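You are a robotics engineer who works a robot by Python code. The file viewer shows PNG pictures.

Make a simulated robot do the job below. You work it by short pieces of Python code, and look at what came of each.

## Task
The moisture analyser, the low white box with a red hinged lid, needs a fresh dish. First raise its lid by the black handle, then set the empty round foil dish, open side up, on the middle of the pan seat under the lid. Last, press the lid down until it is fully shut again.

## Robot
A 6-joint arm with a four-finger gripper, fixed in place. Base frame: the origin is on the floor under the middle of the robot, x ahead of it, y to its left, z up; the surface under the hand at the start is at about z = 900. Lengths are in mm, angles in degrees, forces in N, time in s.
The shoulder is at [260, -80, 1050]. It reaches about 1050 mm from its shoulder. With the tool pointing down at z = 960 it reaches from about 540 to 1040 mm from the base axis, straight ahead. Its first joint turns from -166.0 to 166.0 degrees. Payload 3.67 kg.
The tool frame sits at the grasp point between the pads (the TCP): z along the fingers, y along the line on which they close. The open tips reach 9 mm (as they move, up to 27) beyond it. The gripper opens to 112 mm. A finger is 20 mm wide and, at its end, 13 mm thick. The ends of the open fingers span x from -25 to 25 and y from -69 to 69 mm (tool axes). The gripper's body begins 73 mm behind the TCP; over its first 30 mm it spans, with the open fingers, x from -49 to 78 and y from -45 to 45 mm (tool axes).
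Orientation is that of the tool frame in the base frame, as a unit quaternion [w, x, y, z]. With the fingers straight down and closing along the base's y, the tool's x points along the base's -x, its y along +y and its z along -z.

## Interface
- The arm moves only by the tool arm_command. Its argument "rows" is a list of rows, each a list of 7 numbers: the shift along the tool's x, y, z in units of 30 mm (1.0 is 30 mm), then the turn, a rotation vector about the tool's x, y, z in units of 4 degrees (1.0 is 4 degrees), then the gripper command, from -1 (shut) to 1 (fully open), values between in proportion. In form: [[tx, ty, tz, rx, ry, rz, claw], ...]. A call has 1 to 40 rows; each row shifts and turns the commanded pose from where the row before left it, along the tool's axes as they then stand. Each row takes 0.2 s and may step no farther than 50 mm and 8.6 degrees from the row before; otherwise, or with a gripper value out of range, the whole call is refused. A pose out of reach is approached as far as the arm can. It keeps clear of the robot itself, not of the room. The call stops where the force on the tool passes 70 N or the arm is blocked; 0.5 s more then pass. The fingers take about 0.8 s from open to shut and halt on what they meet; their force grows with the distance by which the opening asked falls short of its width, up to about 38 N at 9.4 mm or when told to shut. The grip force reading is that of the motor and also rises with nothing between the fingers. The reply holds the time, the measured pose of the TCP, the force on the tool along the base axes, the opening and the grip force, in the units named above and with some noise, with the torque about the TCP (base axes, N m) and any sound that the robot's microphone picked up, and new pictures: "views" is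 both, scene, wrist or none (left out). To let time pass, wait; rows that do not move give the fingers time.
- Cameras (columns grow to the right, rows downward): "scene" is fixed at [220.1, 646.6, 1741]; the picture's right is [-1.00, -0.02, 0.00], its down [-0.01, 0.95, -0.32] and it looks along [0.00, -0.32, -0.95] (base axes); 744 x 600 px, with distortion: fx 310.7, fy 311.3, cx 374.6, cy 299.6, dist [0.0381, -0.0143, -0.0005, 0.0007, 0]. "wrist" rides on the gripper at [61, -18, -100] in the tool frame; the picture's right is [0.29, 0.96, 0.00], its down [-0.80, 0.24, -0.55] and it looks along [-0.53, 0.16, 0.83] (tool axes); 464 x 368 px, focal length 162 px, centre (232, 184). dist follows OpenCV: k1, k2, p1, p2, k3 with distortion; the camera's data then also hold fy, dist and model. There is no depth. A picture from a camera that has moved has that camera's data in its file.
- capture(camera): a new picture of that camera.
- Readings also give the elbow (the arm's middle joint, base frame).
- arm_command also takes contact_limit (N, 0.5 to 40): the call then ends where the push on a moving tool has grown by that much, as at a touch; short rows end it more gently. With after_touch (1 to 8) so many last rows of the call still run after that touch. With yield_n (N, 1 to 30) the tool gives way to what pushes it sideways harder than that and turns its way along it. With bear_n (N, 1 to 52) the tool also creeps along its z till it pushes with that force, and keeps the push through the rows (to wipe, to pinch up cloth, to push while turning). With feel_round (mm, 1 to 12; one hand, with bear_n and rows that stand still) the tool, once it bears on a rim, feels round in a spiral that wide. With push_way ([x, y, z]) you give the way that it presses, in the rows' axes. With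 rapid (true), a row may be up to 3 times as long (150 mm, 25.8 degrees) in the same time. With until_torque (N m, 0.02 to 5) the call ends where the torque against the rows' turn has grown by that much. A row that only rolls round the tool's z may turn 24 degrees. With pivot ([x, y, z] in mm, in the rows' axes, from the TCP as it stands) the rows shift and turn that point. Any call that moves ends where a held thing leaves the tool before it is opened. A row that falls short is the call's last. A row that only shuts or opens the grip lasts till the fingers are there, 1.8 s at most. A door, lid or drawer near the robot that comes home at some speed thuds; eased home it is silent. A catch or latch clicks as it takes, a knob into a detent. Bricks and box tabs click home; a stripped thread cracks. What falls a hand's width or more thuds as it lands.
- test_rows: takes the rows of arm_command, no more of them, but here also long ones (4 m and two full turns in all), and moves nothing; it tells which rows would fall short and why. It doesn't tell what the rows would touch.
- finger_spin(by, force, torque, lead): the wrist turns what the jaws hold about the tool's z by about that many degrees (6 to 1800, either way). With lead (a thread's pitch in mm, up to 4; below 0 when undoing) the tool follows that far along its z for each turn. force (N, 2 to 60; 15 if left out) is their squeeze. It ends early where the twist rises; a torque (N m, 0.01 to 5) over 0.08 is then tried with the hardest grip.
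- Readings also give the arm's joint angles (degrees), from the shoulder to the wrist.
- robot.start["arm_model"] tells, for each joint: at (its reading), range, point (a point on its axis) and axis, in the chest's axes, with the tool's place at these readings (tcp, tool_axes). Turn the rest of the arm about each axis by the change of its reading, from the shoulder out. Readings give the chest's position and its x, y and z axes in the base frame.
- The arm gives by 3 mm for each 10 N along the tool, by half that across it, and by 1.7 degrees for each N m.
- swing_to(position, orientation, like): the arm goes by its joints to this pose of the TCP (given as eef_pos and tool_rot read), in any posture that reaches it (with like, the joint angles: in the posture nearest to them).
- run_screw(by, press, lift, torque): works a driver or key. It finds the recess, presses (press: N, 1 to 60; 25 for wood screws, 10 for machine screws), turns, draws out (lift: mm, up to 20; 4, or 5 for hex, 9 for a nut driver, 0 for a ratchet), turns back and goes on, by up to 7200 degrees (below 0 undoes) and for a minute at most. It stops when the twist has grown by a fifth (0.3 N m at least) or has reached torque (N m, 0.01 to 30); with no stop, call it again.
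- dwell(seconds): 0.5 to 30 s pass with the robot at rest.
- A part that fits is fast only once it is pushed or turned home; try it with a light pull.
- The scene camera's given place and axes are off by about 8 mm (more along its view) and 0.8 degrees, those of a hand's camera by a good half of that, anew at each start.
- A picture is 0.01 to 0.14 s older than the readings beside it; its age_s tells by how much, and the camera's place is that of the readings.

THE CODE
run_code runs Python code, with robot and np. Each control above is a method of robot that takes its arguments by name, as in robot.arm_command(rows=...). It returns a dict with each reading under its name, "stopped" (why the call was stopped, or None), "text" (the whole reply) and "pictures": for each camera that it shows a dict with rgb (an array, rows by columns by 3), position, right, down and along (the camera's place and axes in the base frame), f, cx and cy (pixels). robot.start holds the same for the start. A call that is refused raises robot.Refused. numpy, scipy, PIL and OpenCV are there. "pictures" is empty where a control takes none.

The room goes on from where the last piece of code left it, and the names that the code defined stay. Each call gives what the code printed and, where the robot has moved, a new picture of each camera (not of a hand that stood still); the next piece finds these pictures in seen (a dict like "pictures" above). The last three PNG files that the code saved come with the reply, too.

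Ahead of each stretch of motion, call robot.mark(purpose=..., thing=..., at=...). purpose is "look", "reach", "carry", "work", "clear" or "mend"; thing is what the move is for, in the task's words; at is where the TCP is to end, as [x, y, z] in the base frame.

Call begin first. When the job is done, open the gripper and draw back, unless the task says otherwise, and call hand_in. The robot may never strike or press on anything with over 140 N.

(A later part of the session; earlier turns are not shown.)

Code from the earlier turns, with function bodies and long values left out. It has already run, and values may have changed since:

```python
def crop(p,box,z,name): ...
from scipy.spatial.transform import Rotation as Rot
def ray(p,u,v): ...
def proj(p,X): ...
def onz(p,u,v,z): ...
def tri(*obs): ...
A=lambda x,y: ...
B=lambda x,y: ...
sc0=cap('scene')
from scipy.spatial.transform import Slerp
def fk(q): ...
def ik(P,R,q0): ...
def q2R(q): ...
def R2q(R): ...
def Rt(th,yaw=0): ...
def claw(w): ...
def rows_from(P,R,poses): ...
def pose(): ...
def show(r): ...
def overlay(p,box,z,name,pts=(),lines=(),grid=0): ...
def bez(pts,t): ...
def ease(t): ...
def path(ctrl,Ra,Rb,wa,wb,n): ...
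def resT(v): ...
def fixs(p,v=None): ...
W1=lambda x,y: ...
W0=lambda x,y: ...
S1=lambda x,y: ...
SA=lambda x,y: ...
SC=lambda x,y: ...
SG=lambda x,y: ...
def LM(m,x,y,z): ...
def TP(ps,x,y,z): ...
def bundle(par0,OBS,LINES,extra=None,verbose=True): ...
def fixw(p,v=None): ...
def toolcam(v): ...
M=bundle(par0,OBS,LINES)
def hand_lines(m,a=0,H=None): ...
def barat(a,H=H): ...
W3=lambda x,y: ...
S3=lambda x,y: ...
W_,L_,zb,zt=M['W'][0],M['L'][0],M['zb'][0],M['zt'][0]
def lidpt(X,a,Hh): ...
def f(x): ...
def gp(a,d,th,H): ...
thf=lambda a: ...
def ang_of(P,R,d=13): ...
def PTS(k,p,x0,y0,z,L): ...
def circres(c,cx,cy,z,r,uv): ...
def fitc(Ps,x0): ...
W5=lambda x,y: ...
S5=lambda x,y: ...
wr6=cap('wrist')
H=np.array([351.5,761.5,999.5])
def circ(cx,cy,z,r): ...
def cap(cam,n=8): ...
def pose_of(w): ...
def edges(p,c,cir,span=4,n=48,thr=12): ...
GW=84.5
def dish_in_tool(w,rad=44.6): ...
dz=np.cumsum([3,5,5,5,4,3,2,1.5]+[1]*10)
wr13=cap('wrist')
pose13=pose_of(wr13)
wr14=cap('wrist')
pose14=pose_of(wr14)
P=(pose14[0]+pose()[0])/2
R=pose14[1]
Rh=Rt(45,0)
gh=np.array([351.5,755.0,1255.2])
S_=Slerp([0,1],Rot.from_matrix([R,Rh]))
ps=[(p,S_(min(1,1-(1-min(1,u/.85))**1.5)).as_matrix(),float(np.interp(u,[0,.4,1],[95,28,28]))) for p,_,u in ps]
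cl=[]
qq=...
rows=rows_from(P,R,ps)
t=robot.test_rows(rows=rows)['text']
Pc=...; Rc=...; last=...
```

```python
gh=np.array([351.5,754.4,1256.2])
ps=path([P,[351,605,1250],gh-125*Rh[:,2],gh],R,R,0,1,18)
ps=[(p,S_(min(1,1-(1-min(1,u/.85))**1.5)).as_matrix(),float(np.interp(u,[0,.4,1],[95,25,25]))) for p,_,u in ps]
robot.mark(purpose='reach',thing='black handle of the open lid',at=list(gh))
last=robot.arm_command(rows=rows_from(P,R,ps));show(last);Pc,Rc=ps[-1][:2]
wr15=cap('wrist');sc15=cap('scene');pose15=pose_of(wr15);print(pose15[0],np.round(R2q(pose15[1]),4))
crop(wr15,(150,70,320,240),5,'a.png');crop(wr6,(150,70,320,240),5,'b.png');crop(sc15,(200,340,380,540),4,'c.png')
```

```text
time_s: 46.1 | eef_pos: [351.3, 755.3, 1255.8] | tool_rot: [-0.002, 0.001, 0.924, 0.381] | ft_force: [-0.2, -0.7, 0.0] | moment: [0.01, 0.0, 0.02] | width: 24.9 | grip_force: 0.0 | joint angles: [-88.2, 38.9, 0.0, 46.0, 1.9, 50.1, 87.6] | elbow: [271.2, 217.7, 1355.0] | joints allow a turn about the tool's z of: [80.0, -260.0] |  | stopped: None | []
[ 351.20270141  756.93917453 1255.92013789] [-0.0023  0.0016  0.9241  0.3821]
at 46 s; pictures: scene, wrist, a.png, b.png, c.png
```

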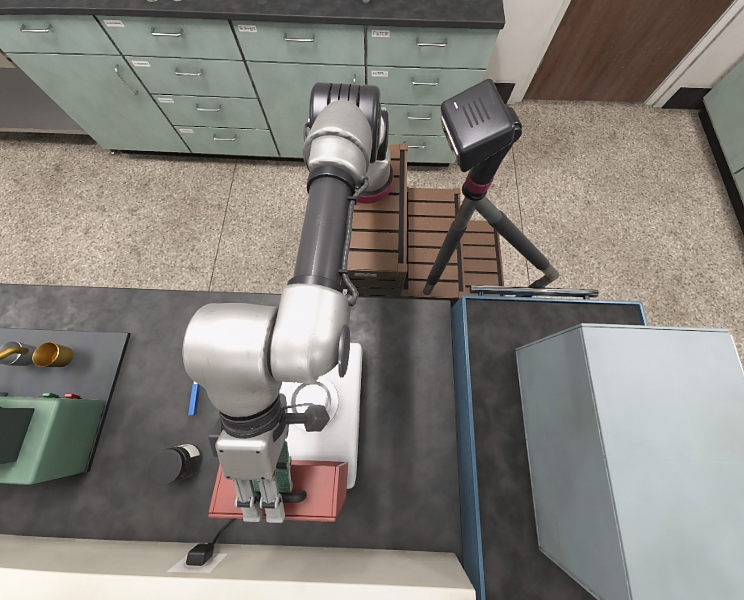

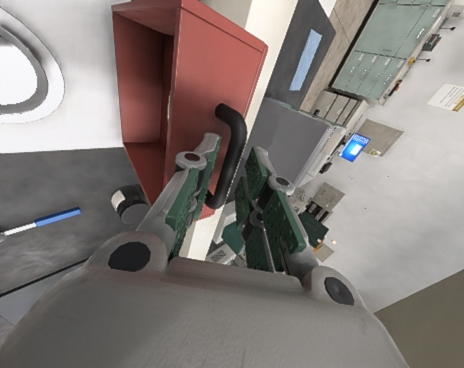

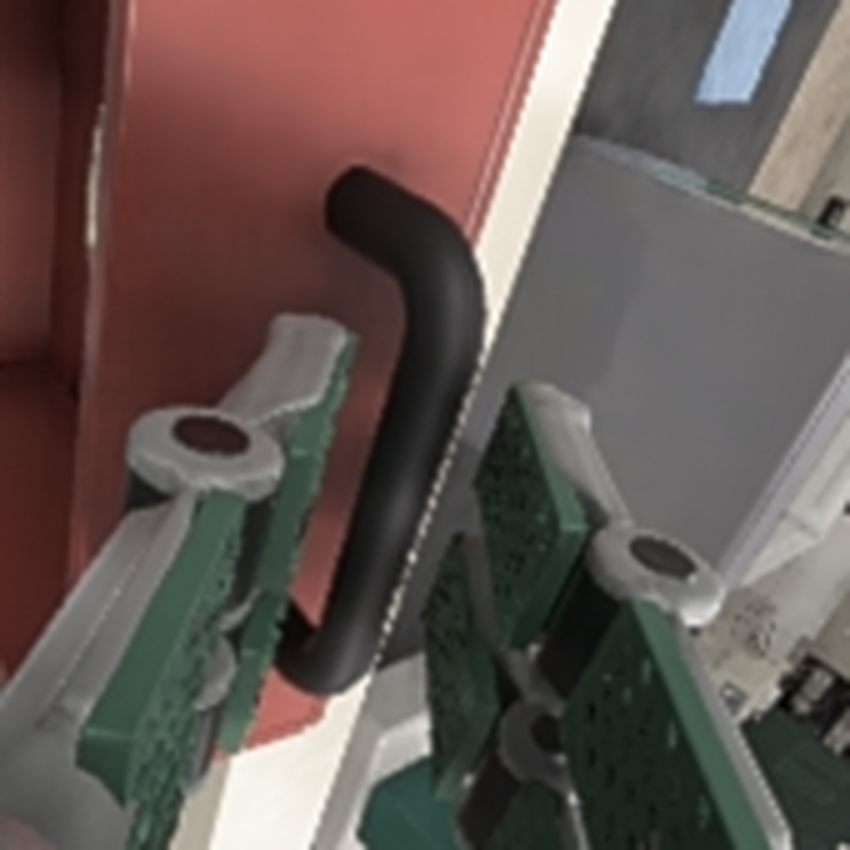

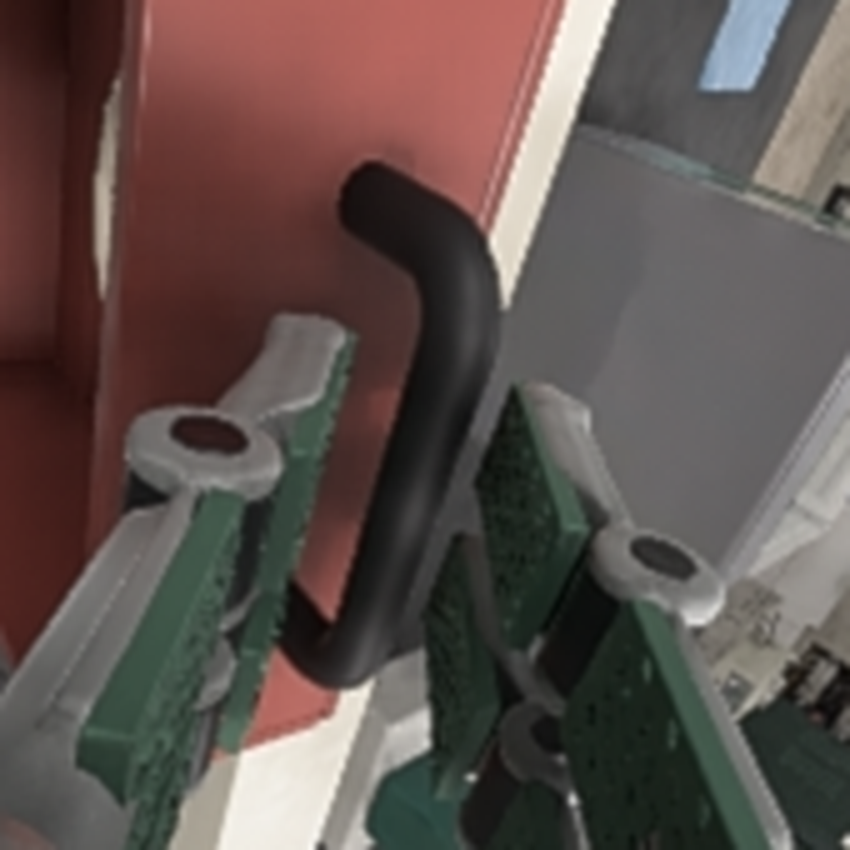

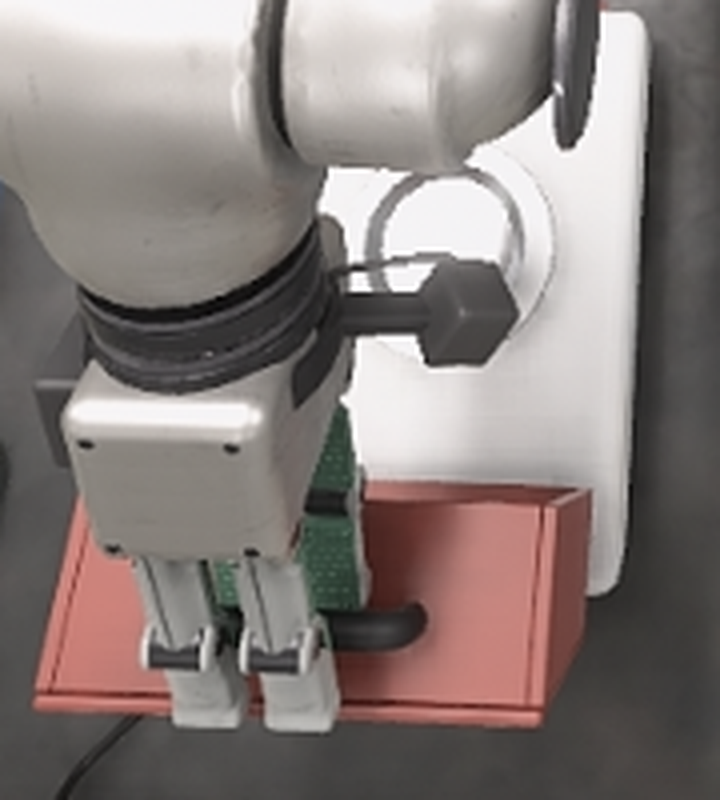

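```python
Pc=(pose15[0]+pose()[0])/2;Rc=pose15[1]
Hc=np.array([351.5,763,999.7])
robot.mark(purpose='work',thing='press the lid down until it is shut',at=list(gp(0,14,40,Hc)[0].round()))
a0=ang_of(Pc,Rc,14);print(a0,gp(82.4,13.5,45,Hc)[0],Pc)
n=22;ps=[(Pc,Rc,5)]
for i in range(1,n+1):
    u=.8*ease(i/n)+.2*i/n;a=82.4+(5-82.4)*u
    p,r=gp(a,13.5+u,float(np.interp(a,[55,82.4],[40,45])),Hc);ps.append((p-[.6,0,0],r,5))
last=robot.arm_command(rows=rows_from(Pc,Rc,ps));show(last);Pc,Rc=ps[-1][:2];print(Pc)
wr16=cap('wrist');sc16=cap('scene')
overlay(fixw(wr16),(130,0,464,260),4,'a.png',lines=hand_lines(M,5,Hc));overlay(fixs(sc16),(230,300,380,500),5,'b.png',lines=hand_lines(M,5,Hc))
```

```text
82.87179666501788 [ 352.50394531  755.52752938 1256.53985933] [ 351.25135071  756.11958726 1255.86006895]
time_s: 51.4 | eef_pos: [351.5, 513.2, 1066.7] | tool_rot: [0.005, -0.004, 0.938, 0.346] | ft_force: [0.5, -0.4, 0.4] | moment: [0.19, -0.31, 0.09] | width: 11.6 | grip_force: 22.7 | joint angles: [-87.5, 11.9, 0.0, 116.8, 6.2, 10.7, 81.3] | elbow: [266.6, 44.2, 1459.2] | joints allow a turn about the tool's z of: [90.0, -250.0] |  | stopped: None | []
[ 351.05546234  512.79433088 1066.7776284 ]
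at 51 s; pictures: scene, wrist, a.png, b.png
```

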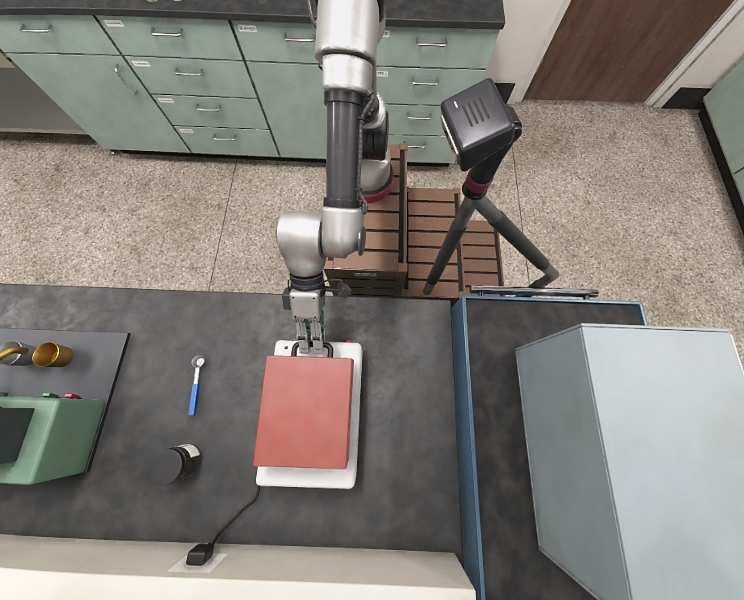

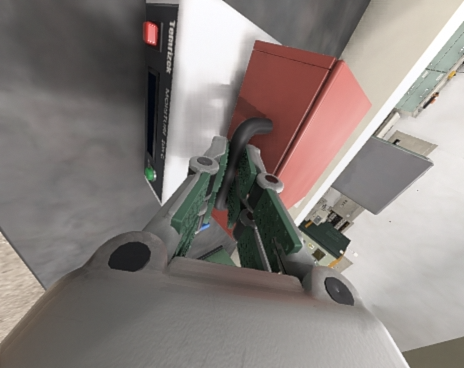

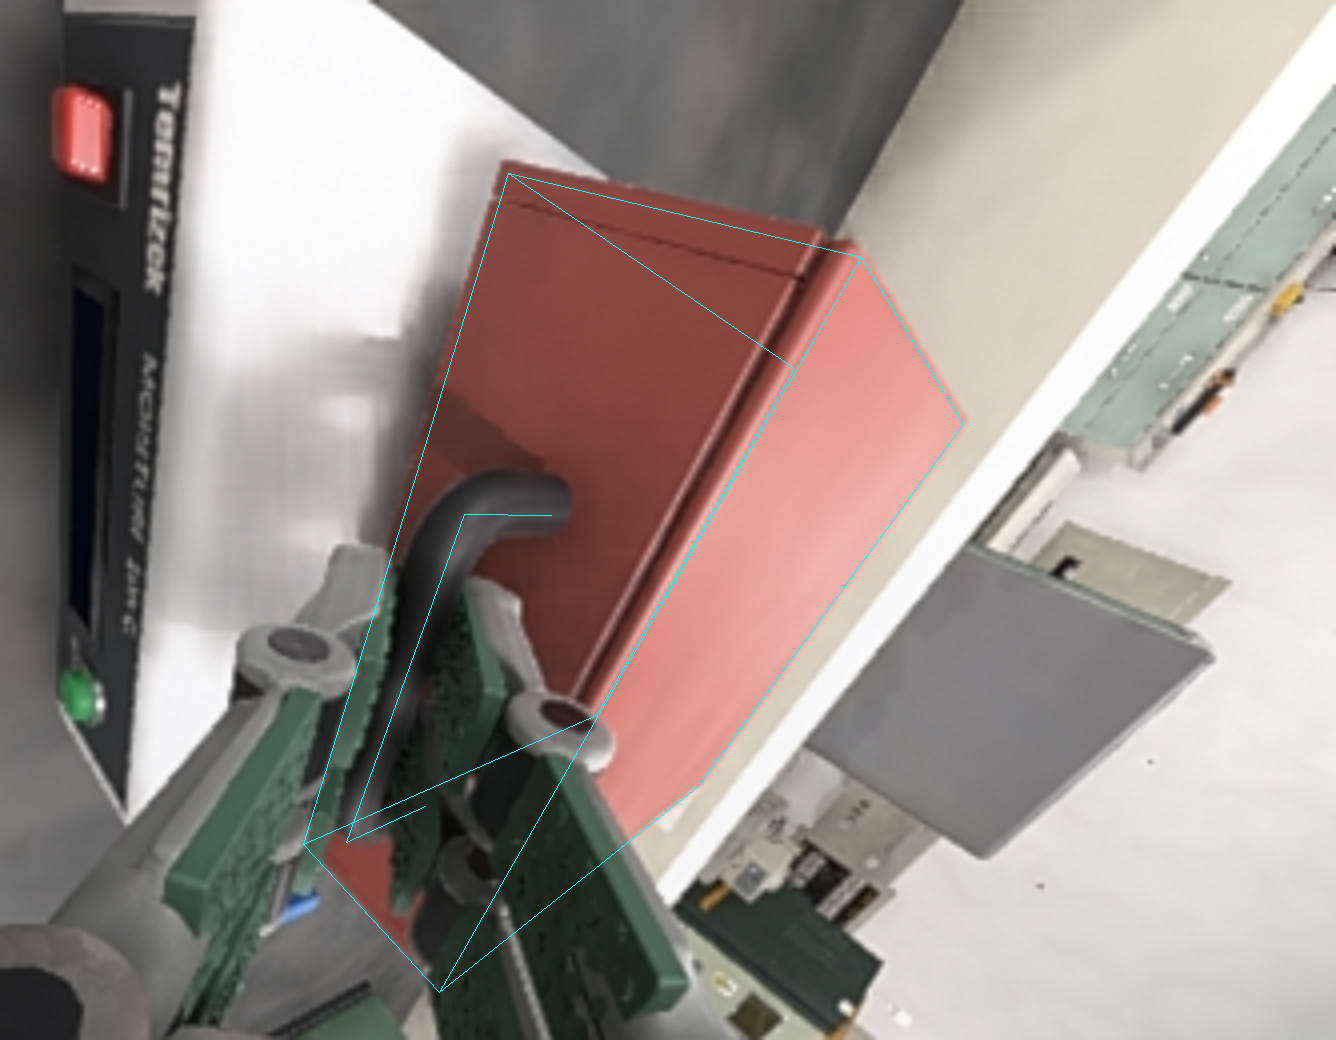

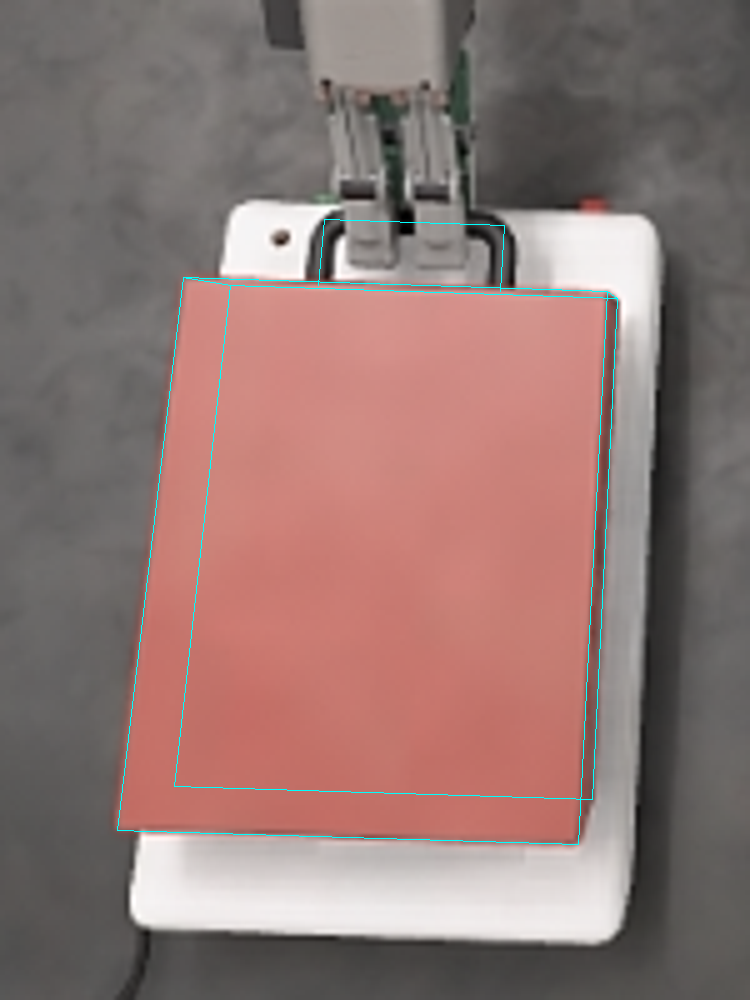

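```python
dz=np.cumsum([2,3.5,3.5,3,3,2,2]+[1.2]*10)
ps=[(Pc+np.array([0,-4.2*min(1,d/21),-d]),Rc,5) for d in dz]
last=robot.arm_command(rows=rows_from(Pc,Rc,ps),contact_limit=14);show(last);print(last['text'])
wr17=cap('wrist');sc17=cap('scene');pose17=pose_of(wr17)
overlay(fixw(wr17),(130,0,464,260),4,'a.png',lines=hand_lines(M))
both=np.concatenate([sc0['rgb'][330:500,240:375],sc17['rgb'][330:500,240:375]],1);crop({'rgb':both},(0,0,270,170),5,'b.png')
```

```text
time_s: 54.7 | eef_pos: [350.3, 508.4, 1047.0] | tool_rot: [0.005, -0.006, 0.937, 0.348] | ft_force: [-1.1, 1.0, 1.8] | moment: [0.08, -0.13, -0.02] | width: 11.6 | grip_force: 22.4 | joint angles: [-87.2, 13.2, 0.0, 118.0, 11.0, 8.1, 76.2] | elbow: [268.0, 55.1, 1452.7] | joints allow a turn about the tool's z of: [100.0, -250.0] |  | stopped: stopped in row 14: the force on the tool changed by as much as was asked; the commanded pose now lies on the row's line, as far along as the tool got | ["stopped in row 14: the force on the tool changed by as much as was asked; the commanded pose now lies on the row's line, as far along as the tool got"]
time_s: 54.7
eef_pos: [350.3, 508.4, 1047.0]
tool_rot: [0.005, -0.006, 0.937, 0.348]
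ft_force: [-1.1, 1.0, 1.8]
moment: [0.08, -0.13, -0.02]
width: 11.6
grip_force: 22.4
joint angles: [-87.2, 13.2, 0.0, 118.0, 11.0, 8.1, 76.2]
elbow: [268.0, 55.1, 1452.7]
joints allow a turn about the tool's z of: [100.0, -250.0]
chest position: [261.0, 0.6, 1048.6]
chest axes: [[1.0, 0.0, -0.001], [0.0, 1.0, -0.0008], [0.001, 0.0008, 1.0]]
stopped in row 14: the force on the tool changed by as much as was asked; the commanded pose now lies on the row's line, as far along as the tool got
at 55 s; pictures: scene, wrist, a.png, b.png
```

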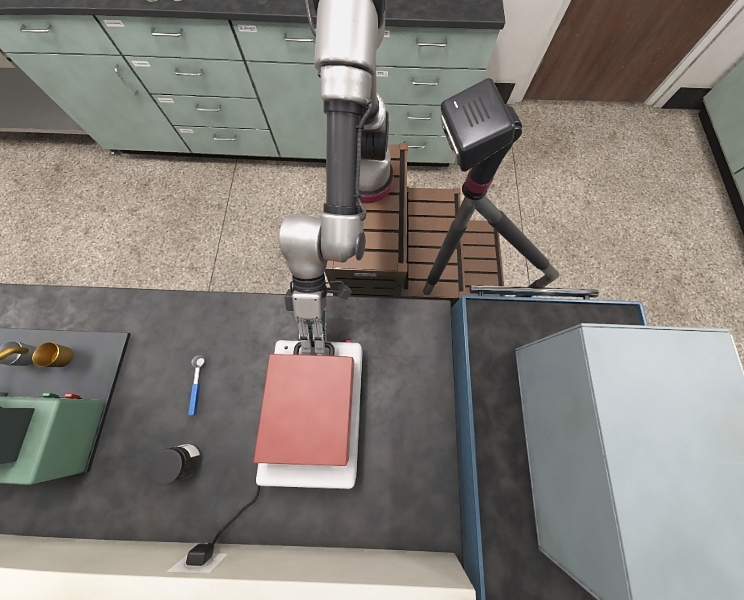

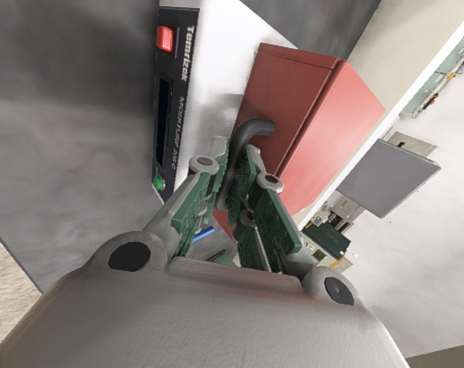

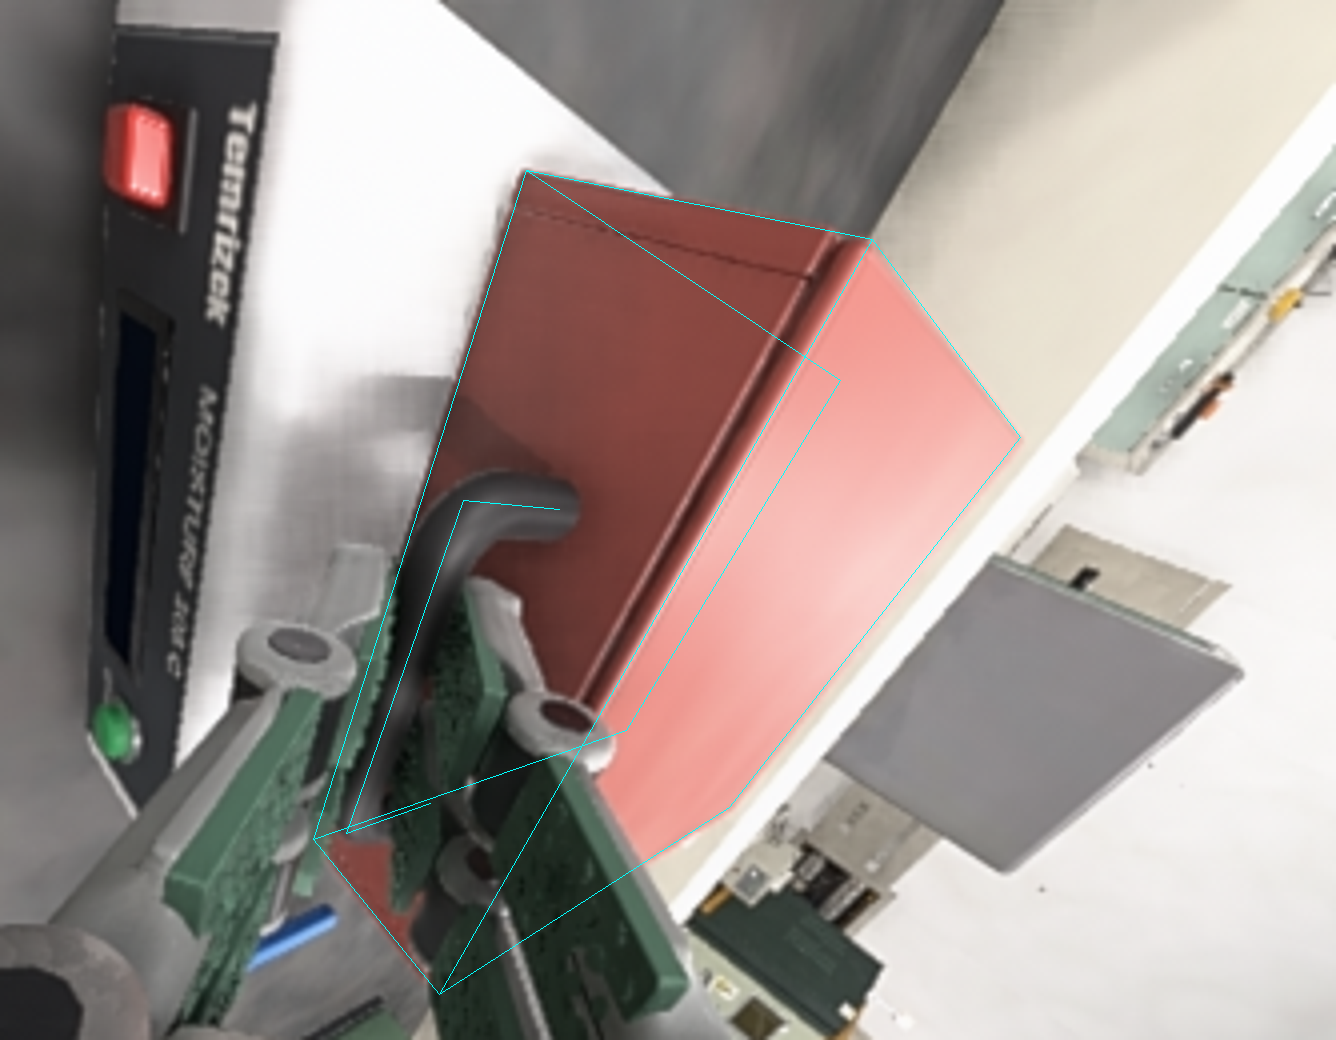

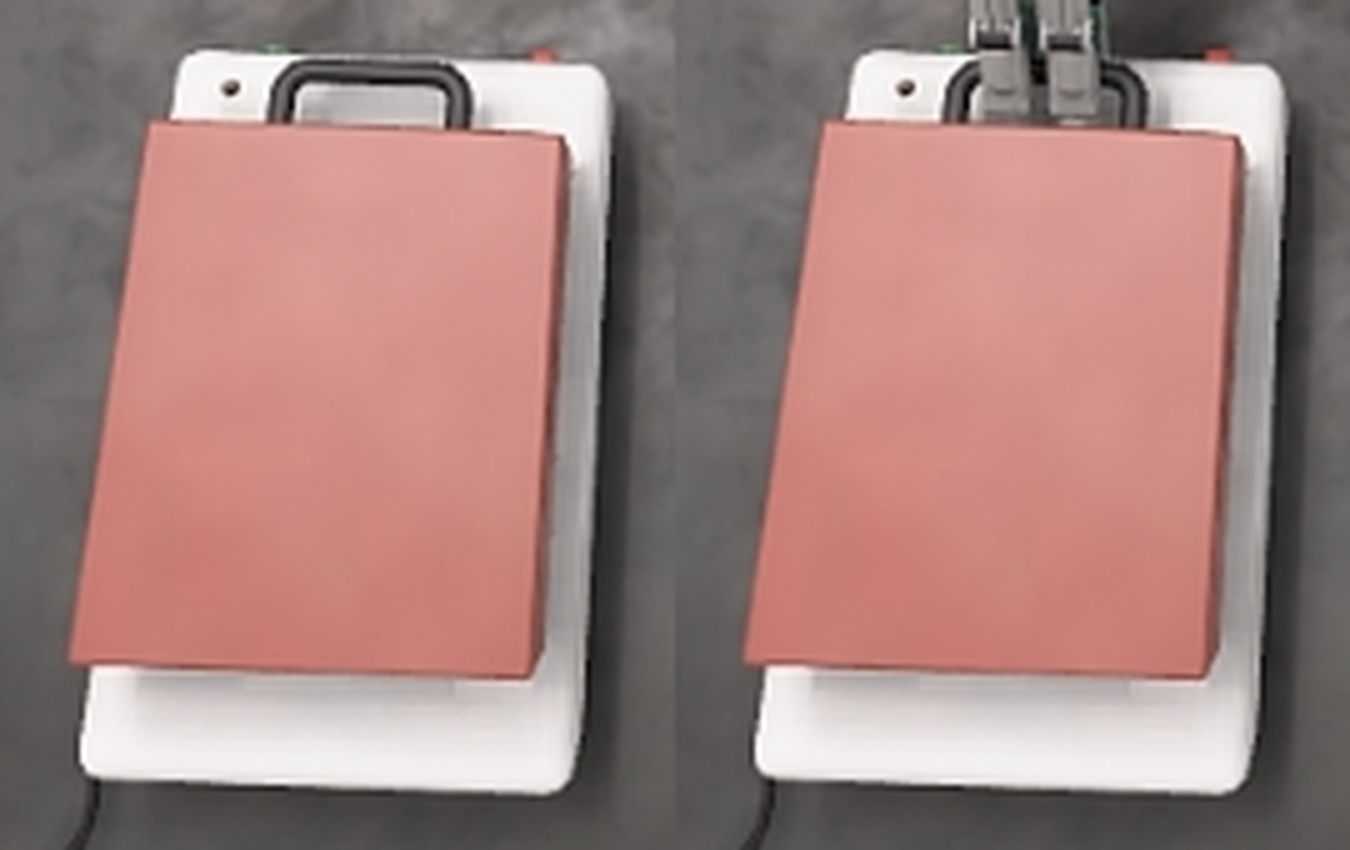

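```python
P=(pose17[0]+pose()[0])/2;R=pose17[1]
E=np.array([351,425,1170.])
robot.mark(purpose='clear',thing='black handle of the shut lid',at=list(E))
ps=path([P,P-70*R[:,2],E],R,R,0,1,10)
ps=[(P,R,23)]+[(p,r,float(np.interp(u,[0,.22,.9,1],[23,23,112,112]))) for p,r,u in ps]
last=robot.arm_command(rows=rows_from(P,R,ps));show(last)
wr18=cap('wrist');sc18=cap('scene')
overlay(fixw(wr18),(130,0,400,230),4,'a.png',lines=hand_lines(M))
k=sc0['rgb'][350:600].mean()/sc18['rgb'][350:600].mean()
crop({'rgb':np.clip(np.abs(sc18['rgb']*k-sc0['rgb'])*4,0,255)},(0,270,500,600),2.5,'b.png')
```

```text
time_s: 58.0 | eef_pos: [351.0, 426.8, 1170.3] | tool_rot: [0.001, 0.0, 0.939, 0.343] | ft_force: [0.2, 0.7, -0.6] | moment: [-0.02, -0.04, 0.0] | width: 111.8 | grip_force: 0.0 | joint angles: [-86.8, -5.1, 0.0, 119.5, 4.2, 25.6, 83.7] | elbow: [259.5, -79.4, 1477.1] | joints allow a turn about the tool's z of: [90.0, -250.0] |  | stopped: None | []
at 58 s; pictures: scene, wrist, a.png, b.png
```

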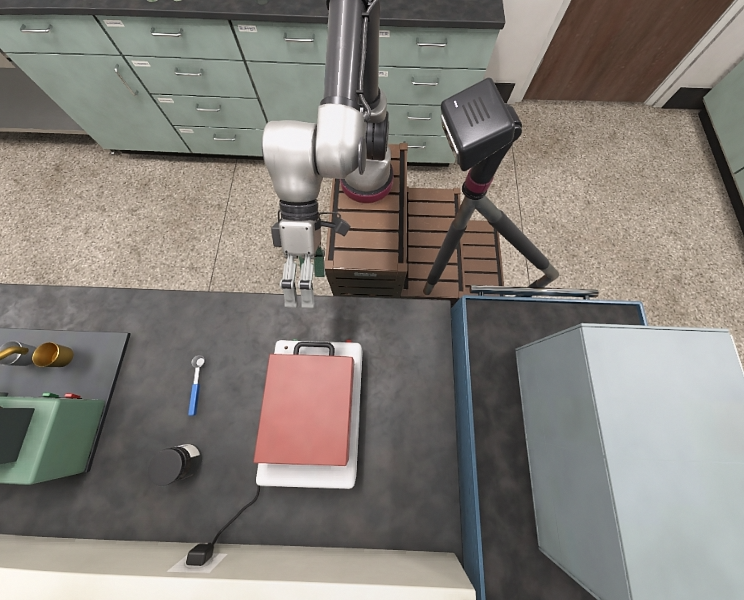

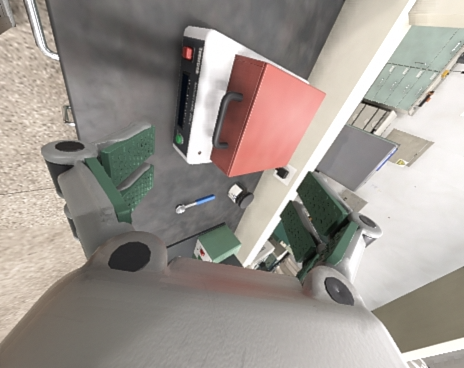

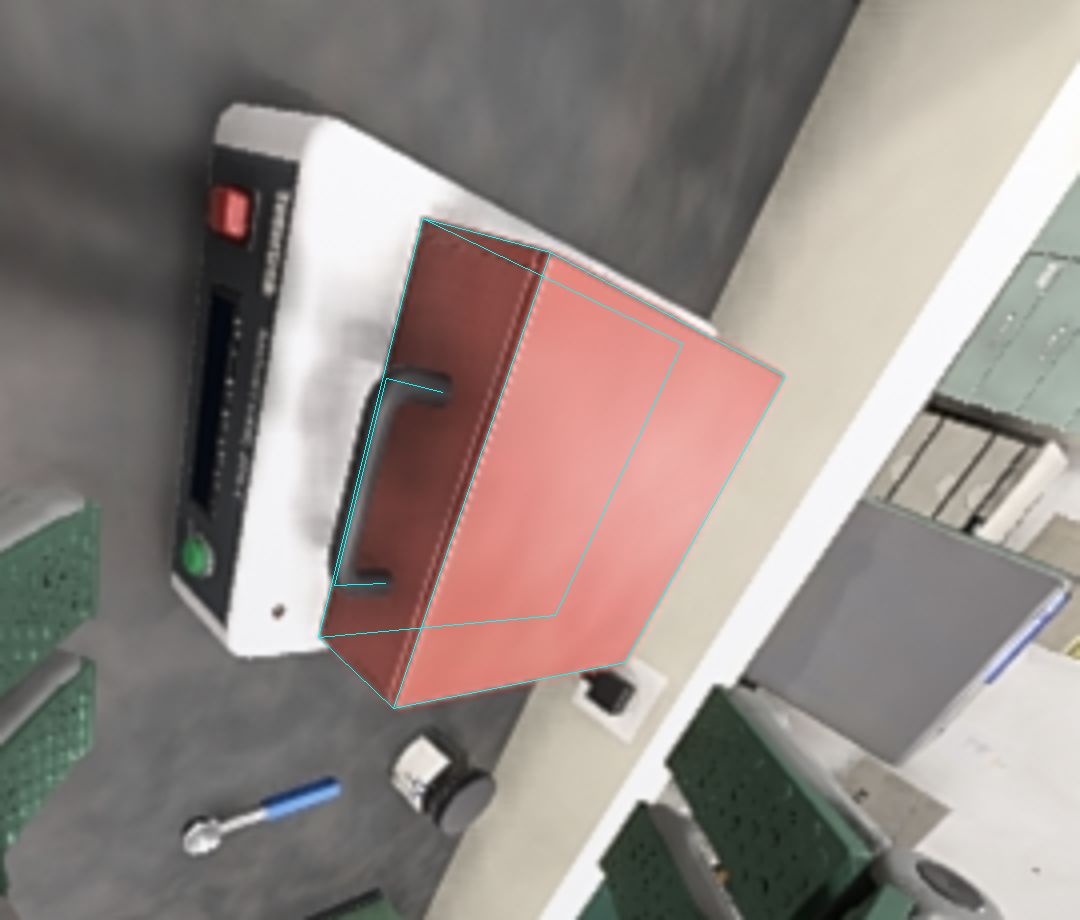

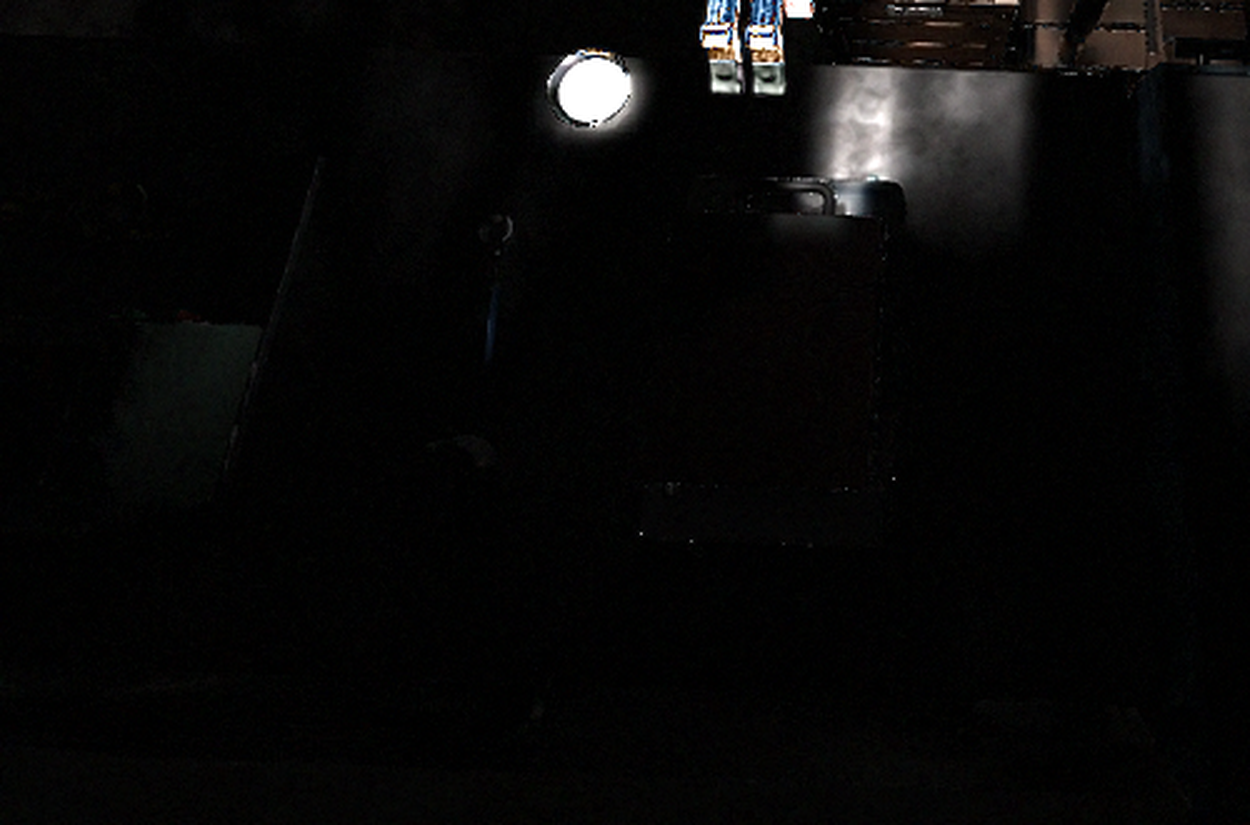

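Request:
hand_in()

```text
Handed in.
```

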